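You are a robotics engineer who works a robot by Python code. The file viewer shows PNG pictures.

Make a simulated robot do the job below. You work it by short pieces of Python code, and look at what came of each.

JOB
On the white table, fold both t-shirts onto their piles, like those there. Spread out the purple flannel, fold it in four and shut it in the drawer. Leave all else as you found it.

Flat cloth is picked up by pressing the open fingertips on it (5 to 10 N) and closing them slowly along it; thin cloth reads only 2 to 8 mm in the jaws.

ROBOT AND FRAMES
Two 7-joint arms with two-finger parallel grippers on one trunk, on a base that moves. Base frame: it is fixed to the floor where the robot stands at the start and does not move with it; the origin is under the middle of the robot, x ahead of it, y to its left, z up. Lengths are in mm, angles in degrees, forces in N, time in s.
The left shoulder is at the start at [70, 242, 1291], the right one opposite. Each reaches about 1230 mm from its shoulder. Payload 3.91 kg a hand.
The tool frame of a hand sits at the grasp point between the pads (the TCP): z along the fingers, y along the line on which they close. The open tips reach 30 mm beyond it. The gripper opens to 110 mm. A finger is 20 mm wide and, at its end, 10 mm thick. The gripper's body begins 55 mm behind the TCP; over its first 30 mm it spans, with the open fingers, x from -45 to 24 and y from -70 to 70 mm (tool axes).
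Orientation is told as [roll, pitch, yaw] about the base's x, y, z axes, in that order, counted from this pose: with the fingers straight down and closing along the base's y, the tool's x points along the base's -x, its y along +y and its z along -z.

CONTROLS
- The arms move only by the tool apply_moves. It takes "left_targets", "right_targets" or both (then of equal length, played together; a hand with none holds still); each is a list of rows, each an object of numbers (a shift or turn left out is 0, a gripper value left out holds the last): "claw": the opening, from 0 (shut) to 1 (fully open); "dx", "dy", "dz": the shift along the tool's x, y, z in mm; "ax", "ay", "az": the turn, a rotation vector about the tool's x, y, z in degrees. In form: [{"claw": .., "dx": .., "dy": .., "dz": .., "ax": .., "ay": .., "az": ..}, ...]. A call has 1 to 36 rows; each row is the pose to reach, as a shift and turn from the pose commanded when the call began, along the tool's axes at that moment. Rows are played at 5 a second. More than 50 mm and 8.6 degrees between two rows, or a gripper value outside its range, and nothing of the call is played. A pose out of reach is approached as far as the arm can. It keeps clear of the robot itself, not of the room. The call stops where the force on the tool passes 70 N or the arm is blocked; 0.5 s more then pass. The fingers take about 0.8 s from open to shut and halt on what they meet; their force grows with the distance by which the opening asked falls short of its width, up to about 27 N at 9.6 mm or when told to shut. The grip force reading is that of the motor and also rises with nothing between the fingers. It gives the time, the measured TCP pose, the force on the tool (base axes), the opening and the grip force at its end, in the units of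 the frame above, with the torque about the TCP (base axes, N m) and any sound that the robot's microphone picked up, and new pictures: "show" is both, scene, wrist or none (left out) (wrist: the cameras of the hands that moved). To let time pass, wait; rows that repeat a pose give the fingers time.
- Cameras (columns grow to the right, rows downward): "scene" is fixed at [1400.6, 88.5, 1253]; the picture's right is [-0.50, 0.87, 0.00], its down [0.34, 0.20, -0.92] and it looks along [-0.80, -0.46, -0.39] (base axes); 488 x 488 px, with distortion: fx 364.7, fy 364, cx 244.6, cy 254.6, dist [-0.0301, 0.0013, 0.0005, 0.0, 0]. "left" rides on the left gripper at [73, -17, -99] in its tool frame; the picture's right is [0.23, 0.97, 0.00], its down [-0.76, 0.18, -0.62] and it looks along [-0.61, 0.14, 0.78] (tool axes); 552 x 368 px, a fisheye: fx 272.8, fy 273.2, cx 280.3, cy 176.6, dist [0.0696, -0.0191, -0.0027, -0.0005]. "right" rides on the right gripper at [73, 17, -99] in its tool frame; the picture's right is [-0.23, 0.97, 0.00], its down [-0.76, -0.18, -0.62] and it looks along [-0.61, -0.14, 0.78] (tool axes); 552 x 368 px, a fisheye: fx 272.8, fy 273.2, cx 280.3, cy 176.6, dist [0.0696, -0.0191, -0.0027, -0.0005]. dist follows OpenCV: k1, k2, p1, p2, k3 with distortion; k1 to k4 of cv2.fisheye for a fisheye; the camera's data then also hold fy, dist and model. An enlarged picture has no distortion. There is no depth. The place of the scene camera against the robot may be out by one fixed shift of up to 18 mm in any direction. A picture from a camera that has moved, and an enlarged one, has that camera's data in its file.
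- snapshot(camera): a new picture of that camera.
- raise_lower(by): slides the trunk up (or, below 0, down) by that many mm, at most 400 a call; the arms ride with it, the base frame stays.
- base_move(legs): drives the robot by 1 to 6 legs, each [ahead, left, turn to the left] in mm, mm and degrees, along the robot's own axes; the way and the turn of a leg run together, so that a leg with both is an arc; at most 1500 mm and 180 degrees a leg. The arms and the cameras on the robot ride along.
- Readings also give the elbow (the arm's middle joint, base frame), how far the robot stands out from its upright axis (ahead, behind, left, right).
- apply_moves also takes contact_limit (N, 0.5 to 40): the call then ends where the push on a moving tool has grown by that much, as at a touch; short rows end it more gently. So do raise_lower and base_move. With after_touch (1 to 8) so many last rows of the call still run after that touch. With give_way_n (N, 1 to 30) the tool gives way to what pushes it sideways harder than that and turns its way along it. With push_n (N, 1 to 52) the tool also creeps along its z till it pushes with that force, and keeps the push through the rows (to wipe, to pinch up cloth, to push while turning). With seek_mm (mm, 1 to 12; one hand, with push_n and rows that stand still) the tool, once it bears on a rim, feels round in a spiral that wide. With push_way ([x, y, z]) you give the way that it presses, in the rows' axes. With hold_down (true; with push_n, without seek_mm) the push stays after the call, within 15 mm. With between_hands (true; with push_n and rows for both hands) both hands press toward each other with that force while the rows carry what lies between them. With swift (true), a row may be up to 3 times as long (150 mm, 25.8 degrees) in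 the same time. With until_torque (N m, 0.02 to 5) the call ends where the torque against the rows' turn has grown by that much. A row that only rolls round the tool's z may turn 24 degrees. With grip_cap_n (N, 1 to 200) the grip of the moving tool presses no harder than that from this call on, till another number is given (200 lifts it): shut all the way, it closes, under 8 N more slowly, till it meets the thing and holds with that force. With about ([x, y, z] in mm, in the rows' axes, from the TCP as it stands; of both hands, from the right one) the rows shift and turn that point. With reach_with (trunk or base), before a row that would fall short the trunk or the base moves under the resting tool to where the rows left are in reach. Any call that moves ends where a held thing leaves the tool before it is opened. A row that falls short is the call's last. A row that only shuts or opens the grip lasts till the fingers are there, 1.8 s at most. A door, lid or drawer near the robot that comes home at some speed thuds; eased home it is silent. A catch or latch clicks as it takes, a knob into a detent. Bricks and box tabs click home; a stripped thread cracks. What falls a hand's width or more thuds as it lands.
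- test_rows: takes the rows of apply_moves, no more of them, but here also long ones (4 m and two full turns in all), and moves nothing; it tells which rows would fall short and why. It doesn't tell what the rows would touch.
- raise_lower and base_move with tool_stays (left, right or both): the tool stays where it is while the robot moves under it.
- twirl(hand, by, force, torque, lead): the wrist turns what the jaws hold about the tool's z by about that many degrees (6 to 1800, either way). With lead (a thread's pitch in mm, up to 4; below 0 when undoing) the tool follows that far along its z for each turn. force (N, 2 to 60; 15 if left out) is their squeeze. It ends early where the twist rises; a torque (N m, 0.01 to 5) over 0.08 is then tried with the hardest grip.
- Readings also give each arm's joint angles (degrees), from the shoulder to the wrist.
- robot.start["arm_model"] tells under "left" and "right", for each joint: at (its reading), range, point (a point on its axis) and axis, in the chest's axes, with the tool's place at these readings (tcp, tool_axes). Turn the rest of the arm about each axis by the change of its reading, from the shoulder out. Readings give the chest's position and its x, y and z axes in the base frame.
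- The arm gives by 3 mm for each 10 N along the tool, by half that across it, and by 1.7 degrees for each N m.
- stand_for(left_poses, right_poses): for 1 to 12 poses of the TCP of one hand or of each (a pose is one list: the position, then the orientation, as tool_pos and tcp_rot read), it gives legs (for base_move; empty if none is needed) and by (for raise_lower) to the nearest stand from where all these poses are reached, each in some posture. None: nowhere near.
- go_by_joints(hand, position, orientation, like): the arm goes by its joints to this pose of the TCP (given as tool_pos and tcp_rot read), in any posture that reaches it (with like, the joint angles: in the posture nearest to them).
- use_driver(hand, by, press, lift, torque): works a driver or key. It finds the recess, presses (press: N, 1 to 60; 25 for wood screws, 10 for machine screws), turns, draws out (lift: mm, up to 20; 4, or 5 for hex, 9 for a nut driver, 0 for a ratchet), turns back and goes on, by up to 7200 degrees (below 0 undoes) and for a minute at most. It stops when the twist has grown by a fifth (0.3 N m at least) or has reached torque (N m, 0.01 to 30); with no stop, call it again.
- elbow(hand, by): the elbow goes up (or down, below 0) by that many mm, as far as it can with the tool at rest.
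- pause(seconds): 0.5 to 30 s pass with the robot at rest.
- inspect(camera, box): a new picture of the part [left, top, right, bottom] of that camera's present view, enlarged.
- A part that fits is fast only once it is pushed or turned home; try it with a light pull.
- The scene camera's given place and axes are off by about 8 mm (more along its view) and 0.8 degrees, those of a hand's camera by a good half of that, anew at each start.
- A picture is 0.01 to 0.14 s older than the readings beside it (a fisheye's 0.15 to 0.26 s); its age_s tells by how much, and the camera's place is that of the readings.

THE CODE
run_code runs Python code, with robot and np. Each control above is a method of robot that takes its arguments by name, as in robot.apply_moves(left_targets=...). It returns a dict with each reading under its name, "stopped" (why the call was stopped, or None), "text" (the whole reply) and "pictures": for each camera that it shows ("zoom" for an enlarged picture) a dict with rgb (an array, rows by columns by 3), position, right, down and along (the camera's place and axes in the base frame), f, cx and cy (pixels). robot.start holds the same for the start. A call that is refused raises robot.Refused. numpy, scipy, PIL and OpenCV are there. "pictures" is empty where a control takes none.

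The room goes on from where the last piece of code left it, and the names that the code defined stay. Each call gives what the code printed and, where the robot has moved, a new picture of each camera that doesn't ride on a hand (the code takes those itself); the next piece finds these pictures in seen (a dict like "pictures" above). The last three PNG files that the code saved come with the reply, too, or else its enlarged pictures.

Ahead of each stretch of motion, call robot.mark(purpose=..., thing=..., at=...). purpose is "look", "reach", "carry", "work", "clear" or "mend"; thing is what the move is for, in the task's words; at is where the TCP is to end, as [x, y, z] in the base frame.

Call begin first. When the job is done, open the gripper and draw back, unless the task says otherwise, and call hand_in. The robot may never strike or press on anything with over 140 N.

Request:
begin()

```text
The code runs in /workdir/runs/start0.
time: 0.0
left_tool_pos: [740.4, -23.6, 949.5]
left_tcp_rot: [0.0, 0.0, 0.0]
left_ft_force: [0.0, 0.0, 0.0]
left_moment: [0.0, 0.0, 0.0]
left_finger_gap: 109.9
left_grip_force: 0.1
left_joint angles: [69.1, 25.2, -79.4, 99.0, -108.6, 94.0, -108.6]
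left_elbow: [544.0, 440.0, 1117.0]
right_tool_pos: [468.4, -563.1, 1003.8]
right_tcp_rot: [0.0, 0.0, -0.1]
right_ft_force: [0.0, 0.0, 0.0]
right_moment: [0.0, 0.0, 0.0]
right_finger_gap: 109.9
right_grip_force: 0.0
right_joint angles: [0.7, 112.7, -28.8, 129.0, 91.7, -54.5, 32.7]
right_elbow: [100.0, -748.0, 1484.0]
trunk travel left (down, up): [-736.0, 204.0]
robot x, y, heading: [1.1, 0.9, -0.0]
stands out: [800.0, 270.0, 520.0, 840.0]
chest position: [4.8, -2.2, 1292.1]
chest axes: [[1.0, 0.0, -0.0037], [0.0, 1.0, 0.0017], [0.0037, -0.0017, 1.0]]
at 0 s; pictures: scene
```

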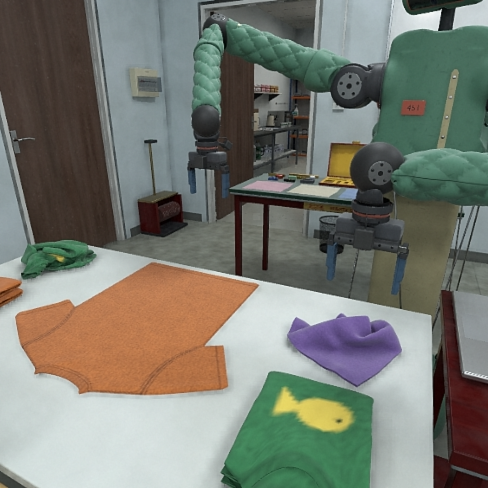

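```python
from PIL import Image
import cv2
print(robot.start.keys())
for k,v in robot.start.items():
    if k not in('pictures',): print(k, v)
def save(p,name,scale=1):
    im=Image.fromarray(p['rgb'])
    if scale!=1: im=im.resize((im.width*scale,im.height*scale),Image.LANCZOS)
    im.save(name)
P={}
for c in ['scene','left','right']:
    r=robot.snapshot(camera=c)
    P[c]=r['pictures'][c]
    print({k:v for k,v in P[c].items() if k!='rgb'})
    save(P[c],c+'.png',2)
```

```text
dict_keys(['stopped', 'text', 'time', 'left_tool_pos', 'left_tcp_rot', 'left_ft_force', 'left_moment', 'left_finger_gap', 'left_grip_force', 'left_joint angles', 'left_elbow', 'right_tool_pos', 'right_tcp_rot', 'right_ft_force', 'right_moment', 'right_finger_gap', 'right_grip_force', 'right_joint angles', 'right_elbow', 'trunk travel left (down, up)', 'robot x, y, heading', 'stands out', 'chest position', 'chest axes', 'pictures', 'arm_model'])
stopped None
text time: 0.0
left_tool_pos: [740.4, -23.6, 949.5]
left_tcp_rot: [0.0, 0.0, 0.0]
left_ft_force: [0.0, 0.0, 0.0]
left_moment: [0.0, 0.0, 0.0]
left_finger_gap: 109.9
left_grip_force: 0.1
left_joint angles: [69.1, 25.2, -79.4, 99.0, -108.6, 94.0, -108.6]
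left_elbow: [544.0, 440.0, 1117.0]
right_tool_pos: [468.4, -563.1, 1003.8]
right_tcp_rot: [0.0, 0.0, -0.1]
right_ft_force: [0.0, 0.0, 0.0]
right_moment: [0.0, 0.0, 0.0]
right_finger_gap: 109.9
right_grip_force: 0.0
right_joint angles: [0.7, 112.7, -28.8, 129.0, 91.7, -54.5, 32.7]
right_elbow: [100.0, -748.0, 1484.0]
trunk travel left (down, up): [-736.0, 204.0]
robot x, y, heading: [1.1, 0.9, -0.0]
stands out: [800.0, 270.0, 520.0, 840.0]
chest position: [4.8, -2.2, 1292.1]
chest axes: [[1.0, 0.0, -0.0037], [0.0, 1.0, 0.0017], [0.0037, -0.0017, 1.0]]
time 0.0
left_tool_pos [740.4, -23.6, 949.5]
left_tcp_rot [0.0, 0.0, 0.0]
left_ft_force [0.0, 0.0, 0.0]
left_moment [0.0, 0.0, 0.0]
left_finger_gap 109.9
left_grip_force 0.1
left_joint angles [69.1, 25.2, -79.4, 99.0, -108.6, 94.0, -108.6]
left_elbow [544.0, 440.0, 1117.0]
right_tool_pos [468.4, -563.1, 1003.8]
right_tcp_rot [0.0, 0.0, -0.1]
right_ft_force [0.0, 0.0, 0.0]
right_moment [0.0, 0.0, 0.0]
right_finger_gap 109.9
right_grip_force 0.0
right_joint angles [0.7, 112.7, -28.8, 129.0, 91.7, -54.5, 32.7]
right_elbow [100.0, -748.0, 1484.0]
trunk travel left (down, up) [-736.0, 204.0]
robot x, y, heading [1.1, 0.9, -0.0]
stands out [800.0, 270.0, 520.0, 840.0]
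chest position [4.8, -2.2, 1292.1]
chest axes [[1.0, 0.0, -0.0037], [0.0, 1.0, 0.0017], [0.0037, -0.0017, 1.0]]
arm_model {'left': {'at': [69.07, 25.2, -79.45, 99.05, -108.6, 94.03, -108.58], 'range': [[-66.0, 170.0], [-23.0, 147.0], [-147.0, 147.0], [2.0, 144.0], [-164.0, 164.0], [-115.0, 115.0], [-172.0, 172.0]], 'point': [[65.2, 158.1, -0.8], [65.2, 244.7, -0.9], [202.5, 313.7, -53.0], [539.8, 441.6, -173.5], [624.2, 301.0, -173.2], [732.0, -19.9, -147.7], [732.4, -20.0, -202.7]], 'axis': [[0.0, -1.0, 0.0017], [0.3538, 0.0016, 0.9353], [-0.8463, -0.4252, 0.3208], [-0.2749, -0.1673, -0.9468], [-0.3175, 0.9453, -0.0748], [0.9478, 0.3188, 0.0055], [-0.0067, 0.0026, 1.0]], 'slides': [False, False, False, False, False, False, False], 'tcp': [733.3, -20.4, -337.7], 'tool_axes': [[-1.0, -0.0002, -0.0067], [-0.0001, 1.0, -0.0026], [0.0067, -0.0026, -1.0]]}, 'right': {'at': [0.73, 112.67, -28.76, 129.05, 91.66, -54.54, 32.66], 'range': [[-66.0, 170.0], [-23.0, 147.0], [-147.0, 147.0], [2.0, 144.0], [-164.0, 164.0], [-115.0, 115.0], [-172.0, 172.0]], 'point': [[65.2, -153.7, -0.2], [65.2, -240.3, -0.1], [64.2, -389.9, 62.7], [94.6, -745.9, 193.3], [225.3, -707.1, 102.2], [459.7, -559.0, -93.7], [460.1, -559.2, -148.7]], 'axis': [[0.0, -1.0, 0.0017], [-0.9999, 0.0, -0.0164], [-0.0063, -0.9221, 0.387], [0.4678, 0.3393, 0.8161], [0.6904, 0.4363, -0.5771], [0.5381, -0.8428, 0.0066], [0.0067, -0.0035, -1.0]], 'slides': [False, False, False, False, False, False, False], 'tcp': [461.0, -559.7, -283.7], 'tool_axes': [[-1.0, 0.0018, -0.0067], [0.0019, 1.0, -0.0035], [0.0067, -0.0035, -1.0]]}}
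{'position': array([1400.6,   88.5, 1253. ]), 'right': array([-0.5012,  0.8653,  0.    ]), 'down': array([ 0.3408,  0.1974, -0.9192]), 'along': array([-0.7954, -0.4607, -0.3938]), 'f': 364.7, 'cx': 244.6, 'cy': 254.6, 'fy': 364.0, 'dist': array([-0.0301,  0.0013,  0.0005,  0.    ,  0.    ]), 'model': 'radial', 'age_s': 0.105}
{'position': array([ 667.5,  -41.1, 1048.8]), 'right': array([-0.2285,  0.9735,  0.0018]), 'down': array([0.7623, 0.1777, 0.6223]), 'along': array([ 0.6057,  0.1435, -0.7827]), 'f': 272.8, 'cx': 280.3, 'cy': 176.6, 'fy': 273.2, 'dist': array([ 0.0696, -0.0191, -0.0027, -0.0005]), 'model': 'fisheye', 'age_s': 0.237}
{'position': array([ 395.7, -545.6, 1102.5]), 'right': array([2.279e-01, 9.737e-01, 3.000e-04]), 'down': array([ 0.7626, -0.1787,  0.6217]), 'along': array([ 0.6054, -0.1415, -0.7832]), 'f': 272.8, 'cx': 280.3, 'cy': 176.6, 'fy': 273.2, 'dist': array([ 0.0696, -0.0191, -0.0027, -0.0005]), 'model': 'fisheye', 'age_s': 0.221}
at 0 s; pictures: scene.png, left.png, right.png
```

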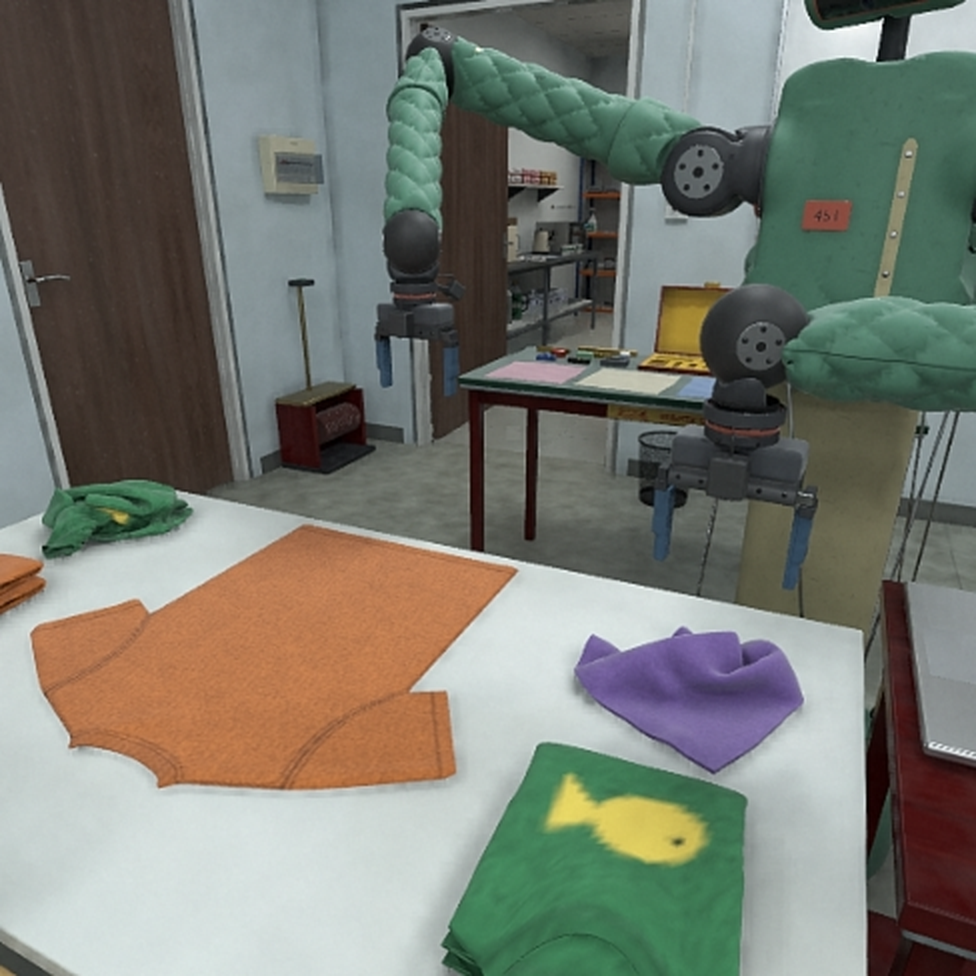

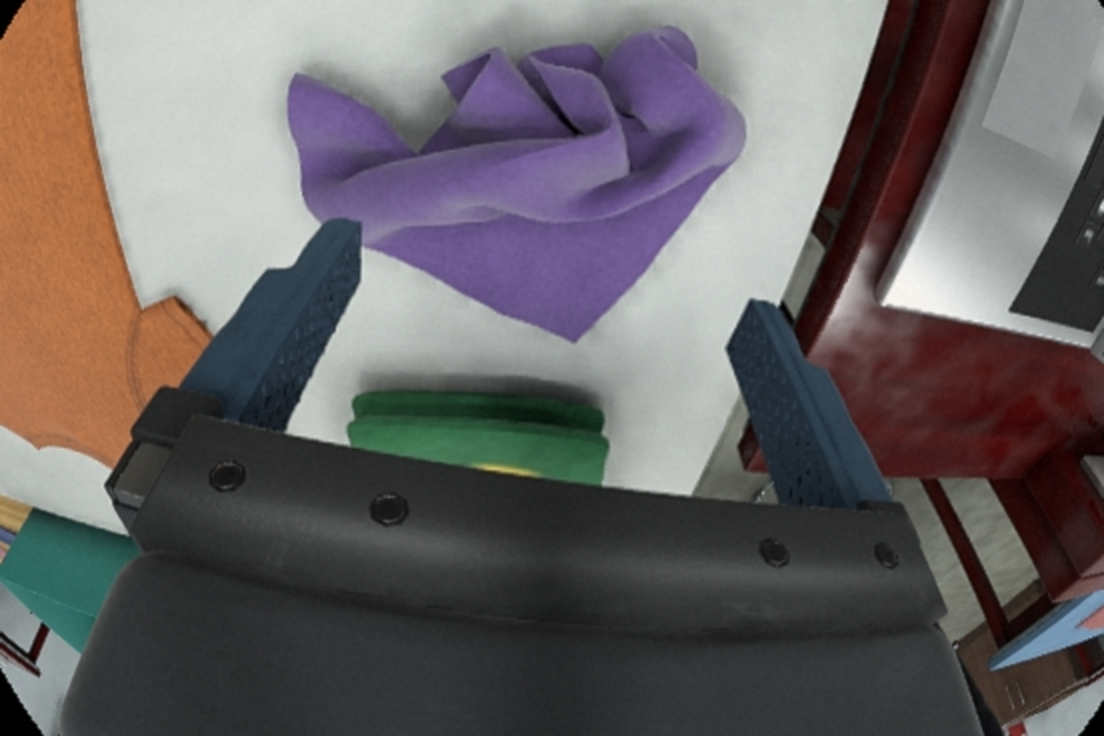

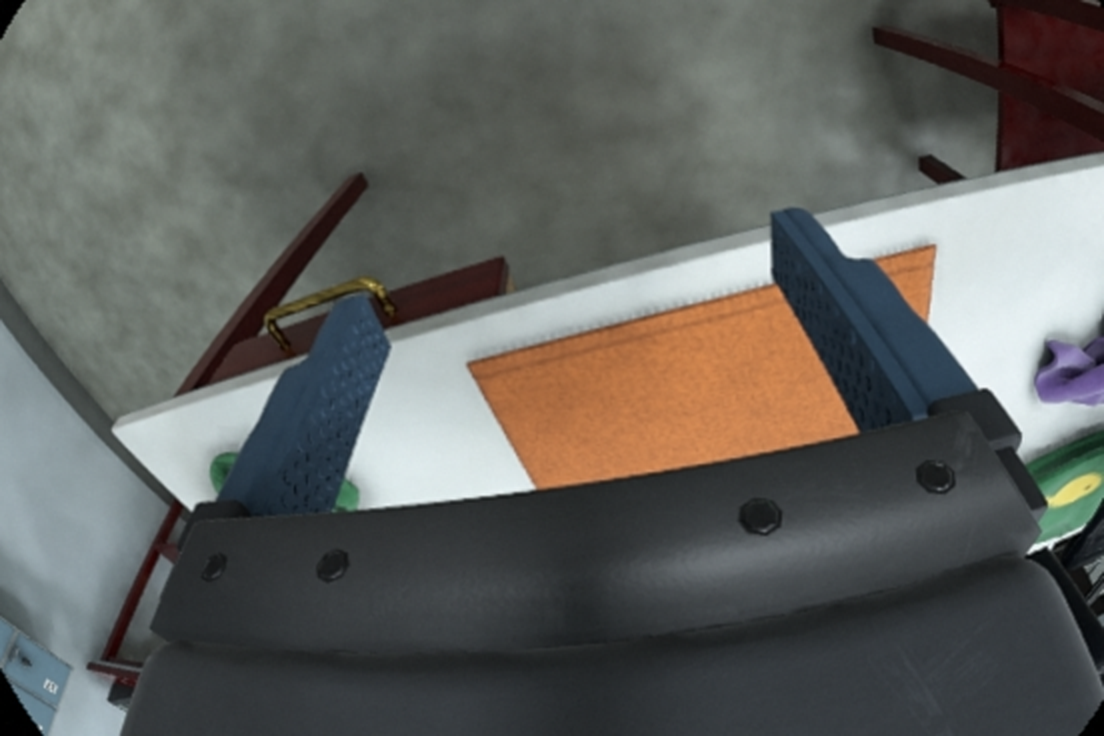

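```python
def ray(p,u,v):
    K=np.array([[p['f'],0,p['cx']],[0,p.get('fy',p['f']),p['cy']],[0,0,1.]])
    pt=np.array([[[u,v]]],float)
    m=p.get('model')
    if m=='fisheye':
        xd=(u-p['cx'])/p['f']; yd=(v-p['cy'])/p['fy']; rd=np.hypot(xd,yd); k=p['dist']
        th=rd
        for i in range(30):
            f=th*(1+k[0]*th**2+k[1]*th**4+k[2]*th**6+k[3]*th**8)-rd
            df=1+3*k[0]*th**2+5*k[1]*th**4+7*k[2]*th**6+9*k[3]*th**8
            th-=f/df
        s=np.sin(th)/max(rd,1e-9)
        d=np.array([xd*s,yd*s,np.cos(th)])
    elif m=='radial':
        x,y=cv2.undistortPoints(pt,K,np.array(p['dist']))[0,0]; d=np.array([x,y,1.])
    else:
        d=np.array([(u-p['cx'])/p['f'],(v-p['cy'])/p.get('fy',p['f']),1.])
    w=d[0]*np.array(p['right'])+d[1]*np.array(p['down'])+d[2]*np.array(p['along'])
    return np.array(p['position'],float),w/np.linalg.norm(w)
def onz(p,u,v,z):
    o,d=ray(p,u,v); return o+d*(z-o[2])/d[2]
def proj(p,X):
    X=np.asarray(X,float); q=X-np.array(p['position'])
    x=q@np.array(p['right']); y=q@np.array(p['down']); z=q@np.array(p['along'])
    m=p.get('model')
    if m=='fisheye':
        r=np.hypot(x,y); th=np.arctan2(r,z); k=p['dist']
        rd=th*(1+k[0]*th**2+k[1]*th**4+k[2]*th**6+k[3]*th**8)
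        s=rd/np.maximum(r,1e-9); u=p['cx']+p['f']*x*s; v=p['cy']+p['fy']*y*s
        bad=th>1.45
    else:
        a=x/z;b=y/z
        if m=='radial':
            k1,k2,p1,p2,k3=p['dist']; r2=a*a+b*b; c=1+k1*r2+k2*r2*r2+k3*r2**3
            a,b=a*c+2*p1*a*b+p2*(r2+2*a*a), b*c+p1*(r2+2*b*b)+2*p2*a*b
        u=p['cx']+p['f']*a; v=p['cy']+p.get('fy',p['f'])*b
        bad=z<=0
    return np.where(bad,-1e4,u),np.where(bad,-1e4,v)
def tri(*obs):
    A=np.zeros((3,3));b=np.zeros(3);L=[]
    for p,u,v in obs:
        o,d=ray(p,u,v); M=np.eye(3)-np.outer(d,d); A+=M;b+=M@o;L.append((o,M))
    X=np.linalg.solve(A,b)
    return X.round(1),[round(float(np.linalg.norm(M@(X-o))),1) for o,M in L]
S,L,R=P['scene'],P['left'],P['right']
print('hem right',tri((S,303/2,525/2),(R,469/2,362/2)))
print('hem left',tri((S,517/2,569/2),(R,936/2,245/2)))
print('flannel corner',tri((S,714/2,772/2),(L,576/2,342/2)))
print('sleeve',tri((S,446/2,691/2),(L,176/2,296/2)))
print('armpit',tri((S,410/2,692/2),(L,142/2,309/2)))
z=robot.inspect(camera='scene',box=[0,220,130,350])['pictures']['zoom']; save(z,'z1.png'); print({k:v for k,v in z.items() if k!='rgb'},z['rgb'].shape)
z=robot.inspect(camera='scene',box=[200,300,440,488])['pictures']['zoom']; save(z,'z2.png')
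z=robot.inspect(camera='scene',box=[0,240,270,420])['pictures']['zoom']; save(z,'z3.png')
```

```text
hem right (array([ 644.5, -681.5,  776.9]), [6.0, 6.0])
hem left (array([ 608.7, -318.3,  784.3]), [6.9, 6.9])
flannel corner (array([864. ,  12.7, 781.5]), [2.4, 2.4])
sleeve (array([ 887.8, -257.2,  780.5]), [3.8, 3.8])
armpit (array([ 905.9, -290.9,  779.1]), [2.8, 2.8])
{'position': array([1400.6,   88.5, 1253. ]), 'right': array([-0.5012,  0.8653,  0.    ]), 'down': array([ 0.3408,  0.1974, -0.9192]), 'along': array([-0.7954, -0.4607, -0.3938]), 'f': 1333.8, 'cx': 908.4, 'cy': 131.1, 'age_s': 0.105} (488, 488, 3)
at 0 s; pictures: z1.png, z2.png, z3.png
```

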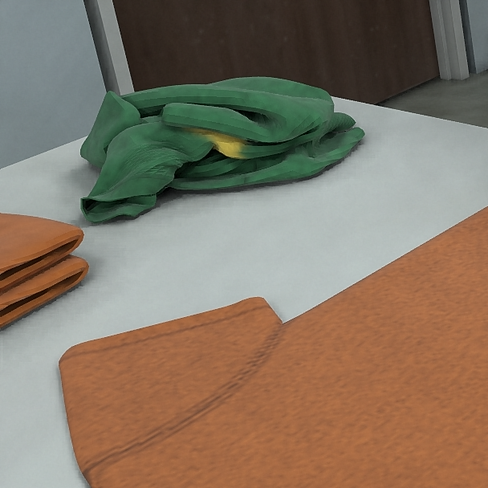

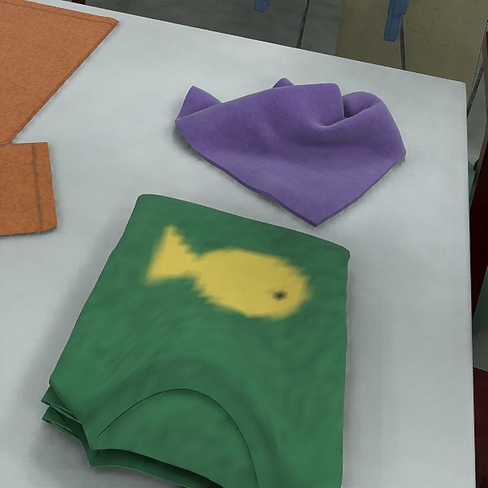

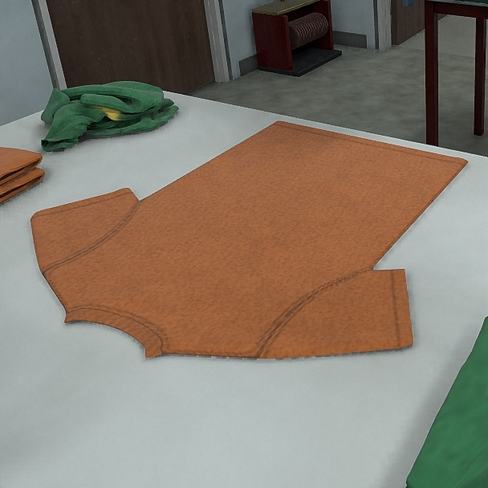

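```python
ZT=778.
def ortho(p,z=None,xr=(500,1400),yr=(-1400,250),s=0.7,name=None,grid=100,pts=None):
    # up = +x, left = +y
    if z is None: z=ZT
    H=int((xr[1]-xr[0])*s);W=int((yr[1]-yr[0])*s)
    xx=xr[1]-(np.arange(H)+.5)/s; yy=yr[1]-(np.arange(W)+.5)/s
    X,Y=np.meshgrid(xx,yy,indexing='ij')
    u,v=proj(p,np.stack([X,Y,np.full_like(X,z)],-1))
    im=cv2.remap(p['rgb'],u.astype(np.float32),v.astype(np.float32),cv2.INTER_CUBIC)
    im=np.ascontiguousarray(im)
    if grid:
        ov=im.copy()
        for x in range(int(np.ceil(xr[0]/grid))*grid,int(xr[1])+1,grid):
            r=int((xr[1]-x)*s); cv2.line(ov,(0,r),(W,r),(0,0,255),1)
        for y in range(int(np.ceil(yr[0]/grid))*grid,int(yr[1])+1,grid):
            c=int((yr[1]-y)*s); cv2.line(ov,(c,0),(c,H),(0,0,255),1)
        im=cv2.addWeighted(im,.7,ov,.3,0)
        for x in range(int(np.ceil(xr[0]/grid))*grid,int(xr[1])+1,grid):
            r=int((xr[1]-x)*s); cv2.putText(im,str(x),(2,r-2),0,.4,(255,0,0),1)
        for y in range(int(np.ceil(yr[0]/grid))*grid,int(yr[1])+1,grid):
            c=int((yr[1]-y)*s); cv2.putText(im,str(y),(c+2,12),0,.4,(255,0,0),1)
    if pts is not None:
        for q in pts: cv2.circle(im,(int((yr[1]-q[1])*s),int((xr[1]-q[0])*s)),3,(255,255,0),-1)
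    if name: Image.fromarray(im).save(name)
    return im
ortho(S,name='o1.png');ortho(R,name='o2.png',xr=(400,1000));ortho(L,name='o3.png',xr=(500,1300),yr=(-700,400),s=1)
```

```text
at 0 s; pictures: o1.png, o2.png, o3.png
```

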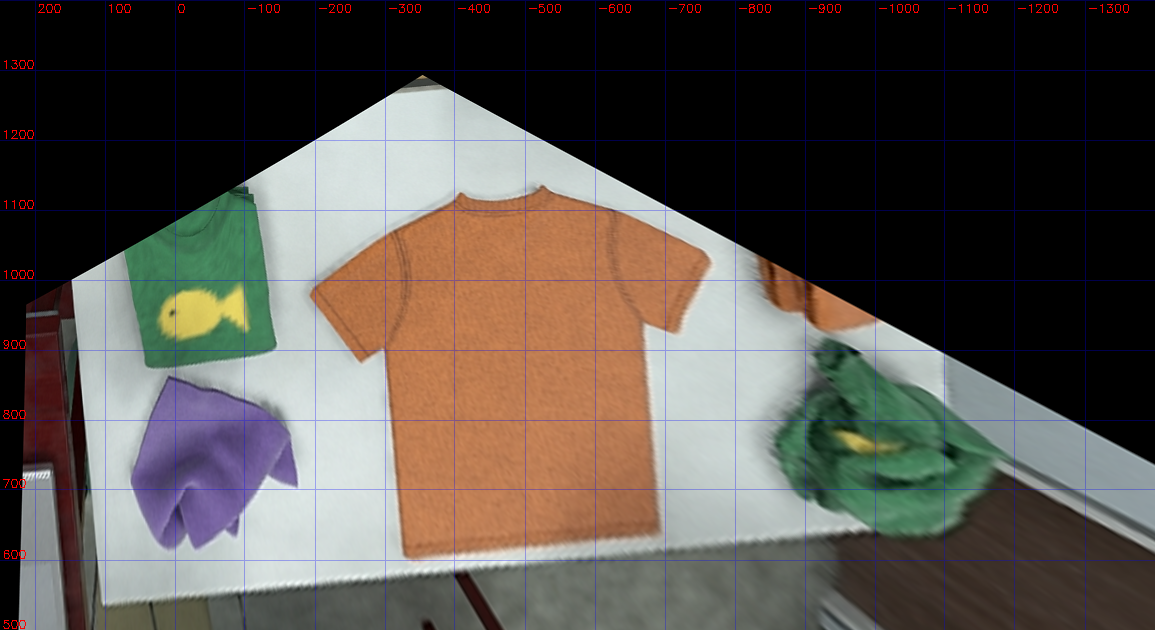

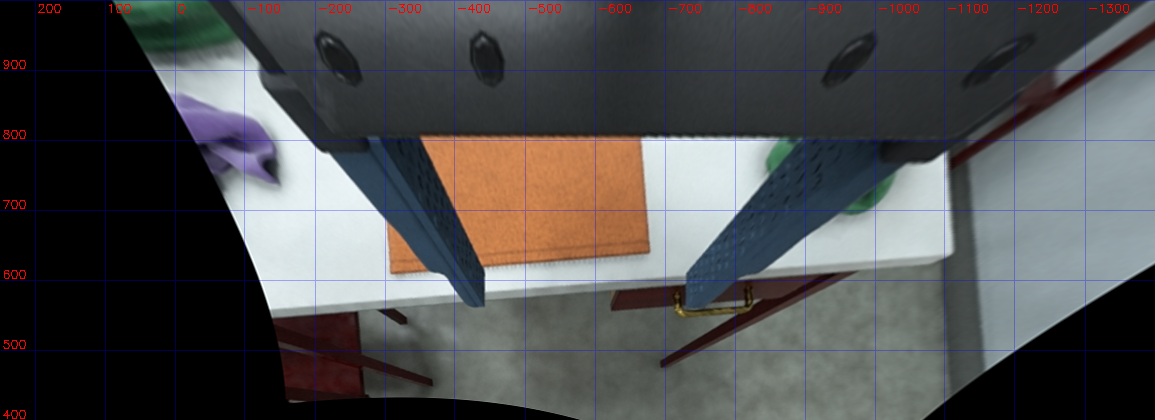

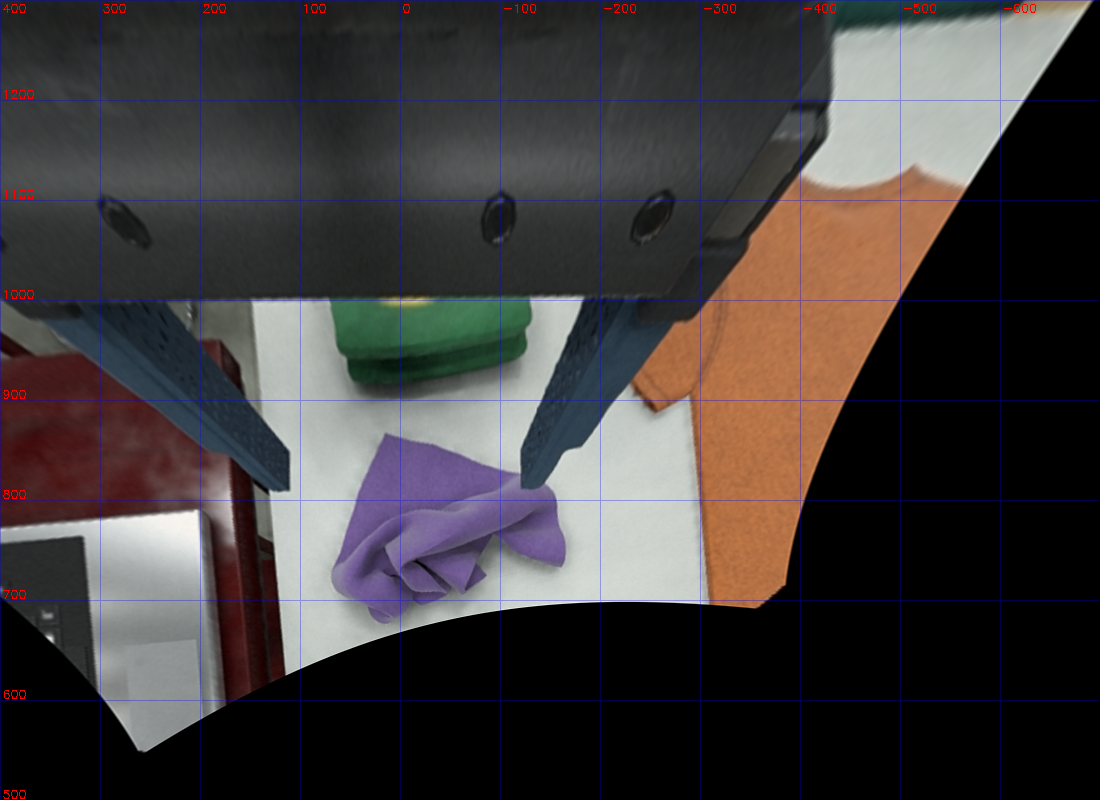

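```python
import time
def zoom(cam,box,name=None,scale=2):
    z=robot.inspect(camera=cam,box=[int(b) for b in box])['pictures']['zoom']
    if name: save(z,name,scale)
    return z
z1=zoom('scene',[210,408,290,488],'z1.png')
z2=zoom('scene',[0,250,80,330],'z2.png')
z3=zoom('scene',[20,340,110,430],'z3.png')
```

```text
at 0 s; pictures: z1.png, z2.png, z3.png
```

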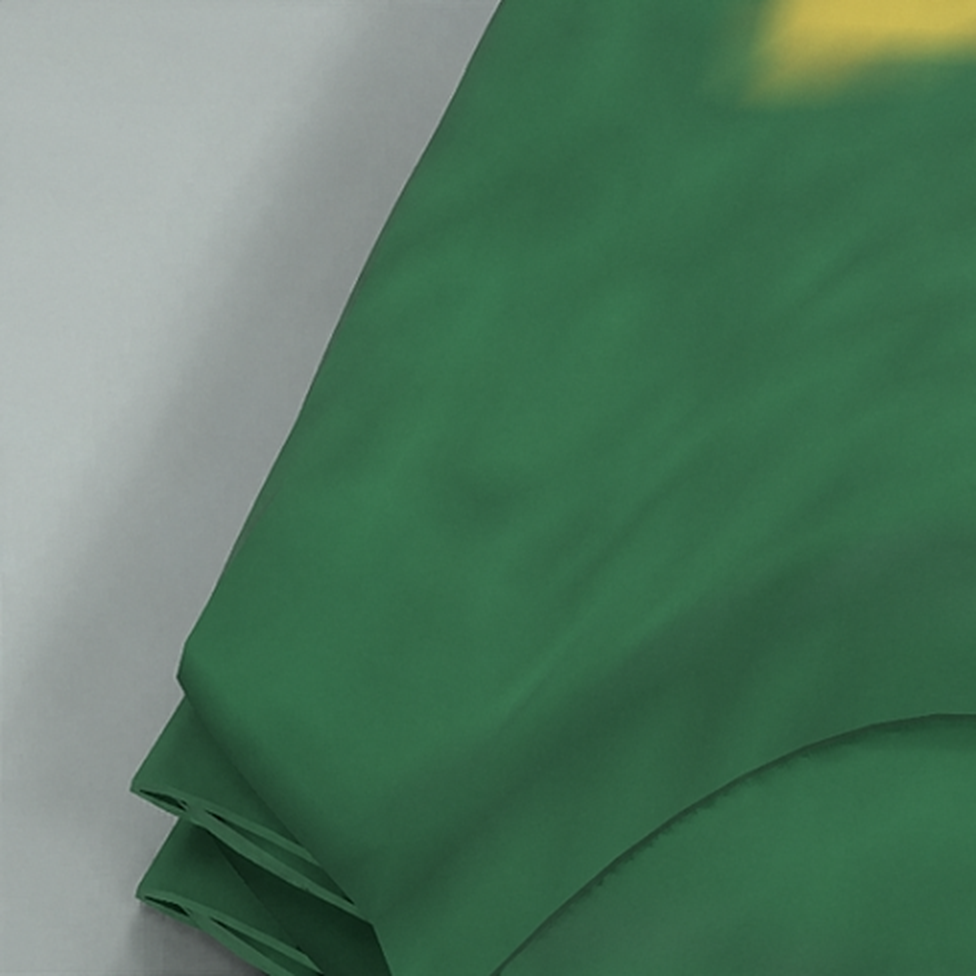

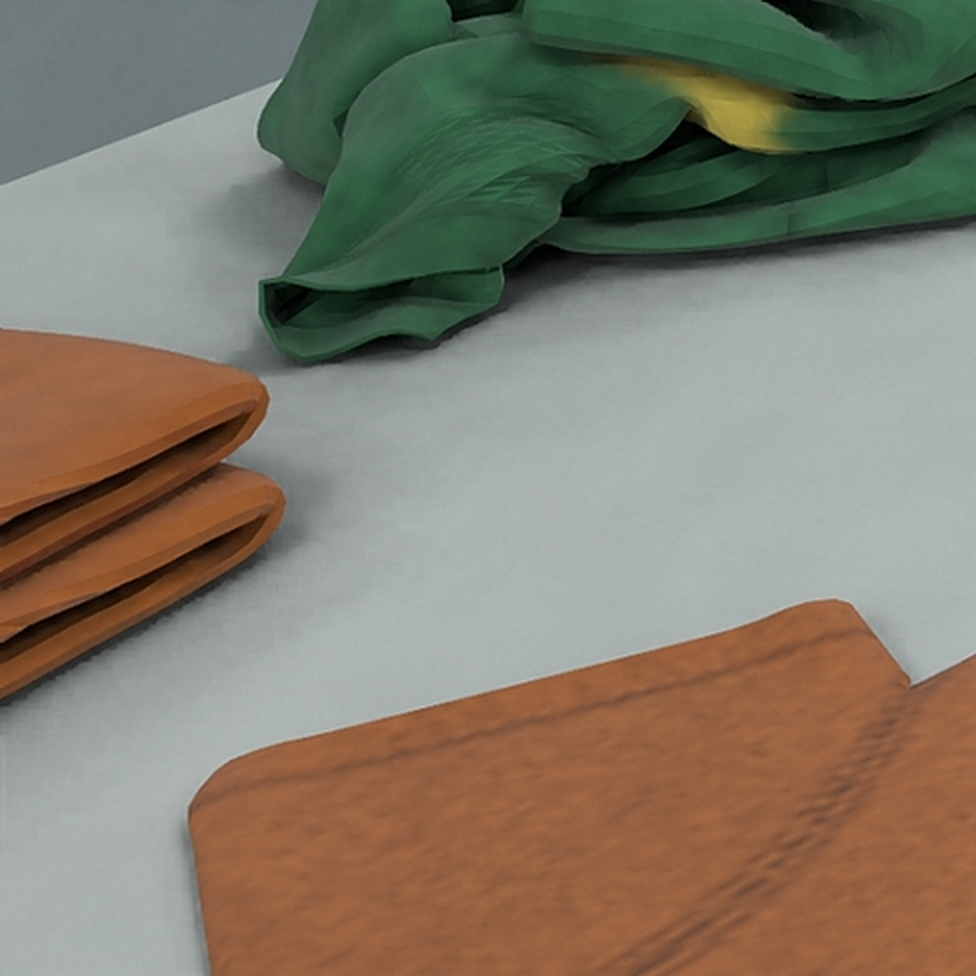

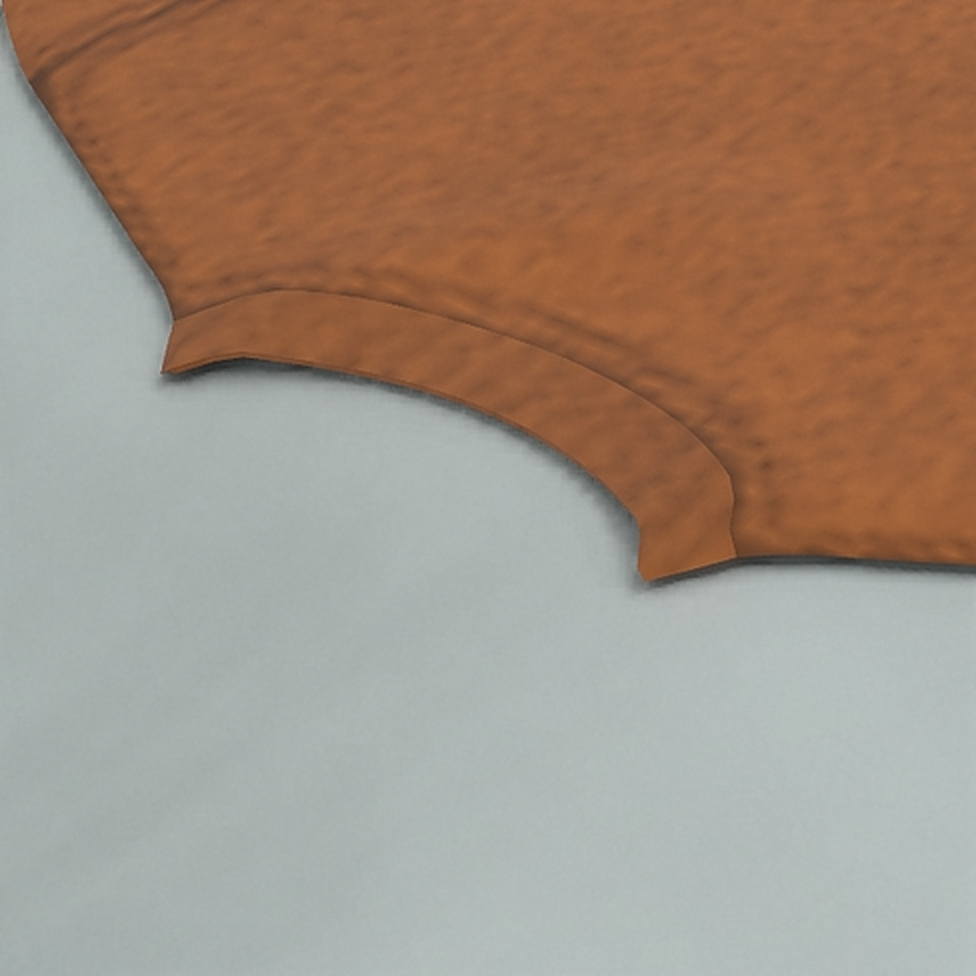

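```python
from scipy.spatial.transform import Rotation as Rot, Slerp
R0=np.diag([-1.,1,-1])
def Rm(rpy): return Rot.from_euler('xyz',rpy,degrees=True).as_matrix()@R0
def rpy(Rr): return Rot.from_matrix(Rr@R0.T).as_euler('xyz',degrees=True)
ST={}
def upd(r):
    for k,v in r.items():
        if k not in('pictures','text'): ST[k]=v
    return r
upd(robot.start)
def pose(h): return np.array(ST[h+'_tool_pos'],float),Rm(ST[h+'_tcp_rot'])
def brief(r=None):
    print('t',ST['time'],'stopped',ST.get('stopped'),'base',ST['robot x, y, heading'],'chest z',ST['chest position'][2])
    for h in('left','right'):
        print(' ',h,ST[h+'_tool_pos'],ST[h+'_tcp_rot'],'F',ST[h+'_ft_force'],'gap',ST[h+'_finger_gap'],'grip',ST[h+'_grip_force'],'\n     q',ST[h+'_joint angles'],'elbow',ST[h+'_elbow'])
def snap(c,name=None,scale=2):
    p=robot.snapshot(camera=c)['pictures'][c]
    if name: save(p,name,scale)
    return p
S0,L0,Rp0=S,L,R
robot.mark(purpose='reach',thing='orange t-shirt',at=[905,-505,950])
t0=time.time()
r=upd(robot.base_move(legs=[[165,-541,4.5]]))
print(r['text'],time.time()-t0)
L1=snap('left','l.png');R1=snap('right','r.png');S1=snap('scene')
```

```text
time: 4.1
left_tool_pos: [921.9, -517.2, 950.0]
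left_tcp_rot: [0.1, 0.1, 3.6]
left_ft_force: [0.0, 0.0, 0.1]
left_moment: [0.01, 0.0, 0.01]
left_finger_gap: 109.9
left_grip_force: 0.0
left_joint angles: [69.1, 25.2, -79.4, 99.1, -108.5, 94.1, -108.6]
left_elbow: [697.0, -68.0, 1118.0]
right_tool_pos: [684.0, -1072.3, 1004.6]
right_tcp_rot: [0.0, 0.1, 3.5]
right_ft_force: [-0.2, -0.2, 0.1]
right_moment: [0.02, -0.03, -0.01]
right_finger_gap: 109.9
right_grip_force: 0.1
right_joint angles: [0.7, 112.7, -28.7, 129.1, 91.7, -54.6, 32.7]
right_elbow: [328.0, -1281.0, 1484.0]
trunk travel left (down, up): [-736.0, 204.0]
robot x, y, heading: [185.4, -539.0, 3.4]
stands out: [790.0, 270.0, 520.0, 840.0]
chest position: [186.4, -542.1, 1292.1]
chest axes: [[0.998, 0.0623, -0.0034], [-0.0623, 0.9981, 0.0013], [0.0035, -0.0011, 1.0]] 1.6137466430664062
at 4 s; pictures: scene, l.png, r.png
```

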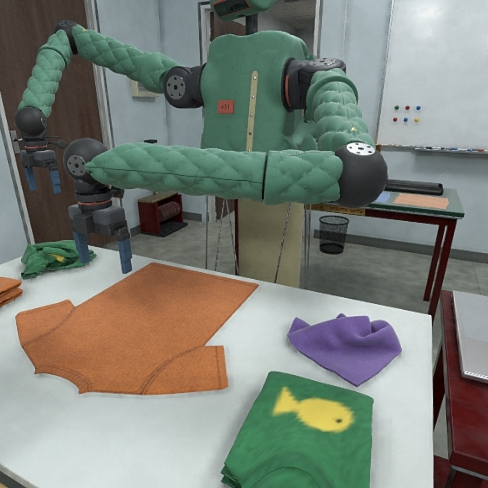

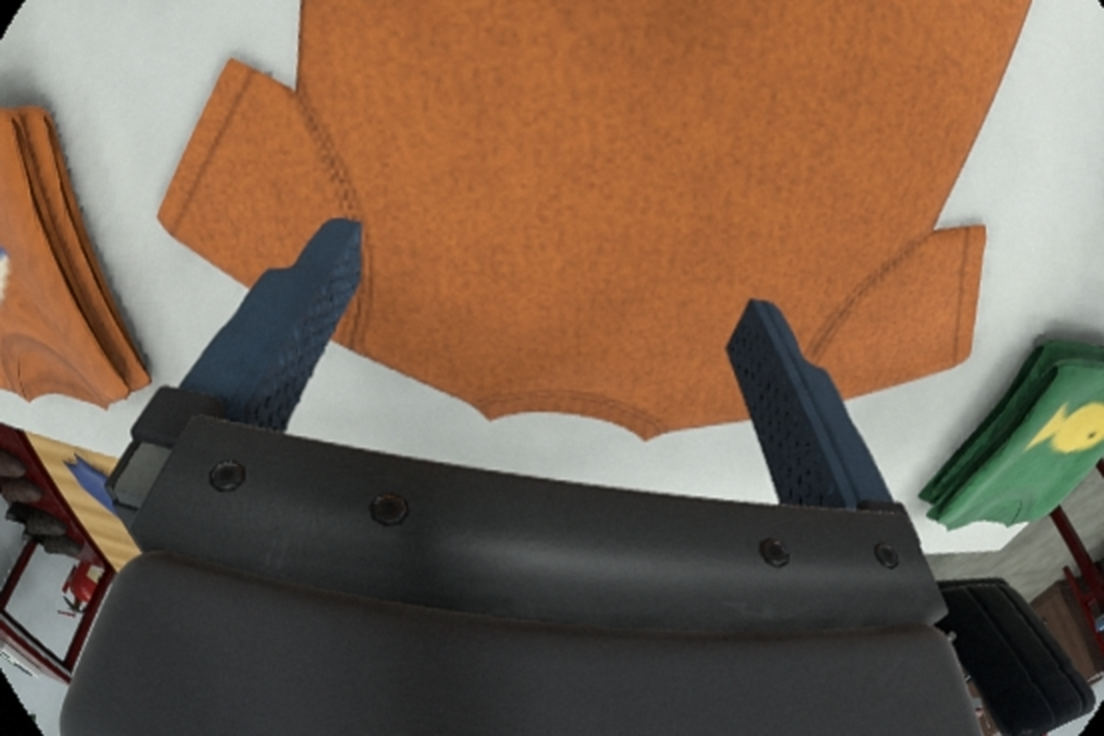

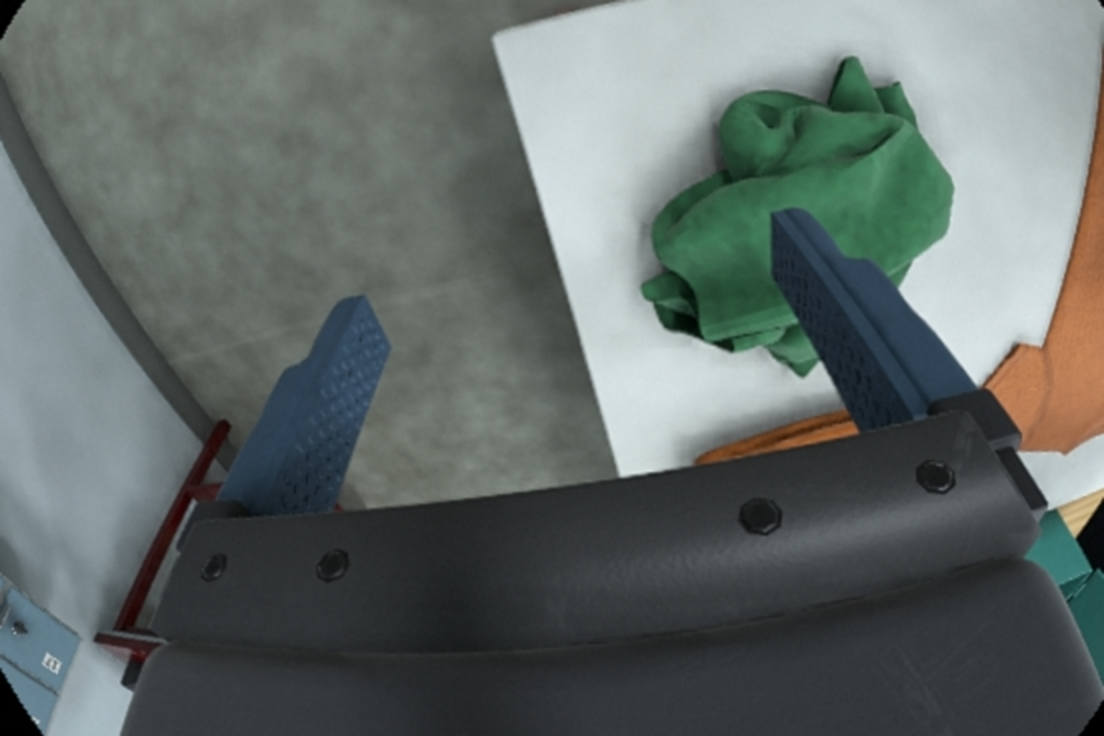

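```python
from scipy.optimize import least_squares
CAL={c:np.zeros(6) for c in('scene','left','right')}
def cal(p,c,par=None):
    par=CAL[c] if par is None else par
    A=np.array([p['right'],p['down'],p['along']],float).T
    A2=A@Rot.from_rotvec(np.radians(par[3:])).as_matrix()
    q=dict(p); q['position']=np.array(p['position'],float)+A@par[:3]; q['right'],q['down'],q['along']=A2.T
    return q
PIC={'S':(S0,'scene'),'L0':(L0,'left'),'L1':(L1,'left'),'R0':(Rp0,'right'),'R1':(R1,'right')}
OBS={'hemR':{'S':(303,525),'R0':(469,362)},'hemL':{'S':(517,569),'R0':(936,245)},
'slvL_lo':{'S':(446,691),'L0':(176,296),'L1':(986,226)},'pitL':{'S':(410,692),'L0':(142,309),'L1':(934,231)},
'slvL_tip':{'S':(456,775),'L1':(970,362)},'colL':{'S':(160,787),'L1':(646,441)},'colR':{'S':(70,747),'L1':(490,421)},
'slvR_tip':{'S':(31,632),'L1':(157,217)},'slvR_lo':{'S':(139,599),'L1':(232,58),'R1':(1020,344)},'pitR':{'S':(149,613),'L1':(297,92),'R1':(1043,348)},
'flan':{'S':(714,772),'L0':(576,342)},'tabNR':{'R0':(112,430),'R1':(493,36)}}
def bundle(ztp=None):
    names=list(OBS)
    X0=[onz(PIC[list(OBS[n])[0]][0],*(np.array(list(OBS[n].values())[0])/2),780)[:2] for n in names]
    def res(x):
        c={'scene':x[0:6],'left':x[6:12],'right':x[12:18]}; zt=x[18]; out=[]
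        for i,n in enumerate(names):
            X=np.r_[x[19+2*i:21+2*i],zt+(0 if n.startswith('tab') else 4)]
            for k,uv in OBS[n].items():
                p,cn=PIC[k]; u,v=proj(cal(p,cn,c[cn]),X); out+=[(u-(uv[0]/2-.5))/.7,(v-(uv[1]/2-.5))/.7]
        out+=list(c['scene']/[10,10,12,.6,.6,.6])+list(c['left']/[3,3,3,.35,.35,.35])+list(c['right']/[3,3,3,.35,.35,.35])
        if ztp: out.append((zt-ztp)/.7)
        return np.array(out,float)
    s=least_squares(res,np.r_[np.zeros(18),778,np.ravel(X0)])
    x=s.x; CAL['scene'],CAL['left'],CAL['right']=x[0:6],x[6:12],x[12:18]
    print('rms',np.sqrt(np.mean(s.fun**2)),'zt',x[18],{k:v.round(2) for k,v in CAL.items()})
    return x[18],{n:x[19+2*i:21+2*i].round(1) for i,n in enumerate(names)}
zt,PT=bundle();print(PT)
ZT=zt
ortho(cal(L1,'left'),z=ZT+4,name='o1.png',xr=(700,1400),yr=(-1200,200),s=.9)
ortho(cal(L1,'left'),z=ZT+45,name='o2.png',xr=(700,1400),yr=(-1200,200),s=.9)
ortho(cal(R1,'right'),z=ZT+30,name='o3.png',xr=(550,1050),yr=(-1200,-650),s=1.6)
```

```text
rms 0.6271010434163969 zt 780.2605121065811 {'scene': array([ 4.19,  3.12, 12.48,  0.19,  0.54,  0.4 ]), 'left': array([ 1.38,  0.91, -2.14,  0.03, -0.36,  0.36]), 'right': array([-1.  ,  0.46,  2.5 , -0.  , -0.02, -0.08])}
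{'hemR': array([ 633.8, -674.2]), 'hemL': array([ 605. , -315.5]), 'slvL_lo': array([ 880.4, -252.7]), 'pitL': array([ 898.4, -287.3]), 'slvL_tip': array([ 974.3, -182.1]), 'colL': array([1113. , -396.7]), 'colR': array([1123., -510.]), 'slvR_tip': array([1020.6, -745. ]), 'slvR_lo': array([ 916.5, -690.4]), 'pitR': array([ 929.2, -652.1]), 'flan': array([862. ,  13.5]), 'tabNR': array([  636.8, -1103.7])}
at 4 s; pictures: o1.png, o2.png, o3.png
```

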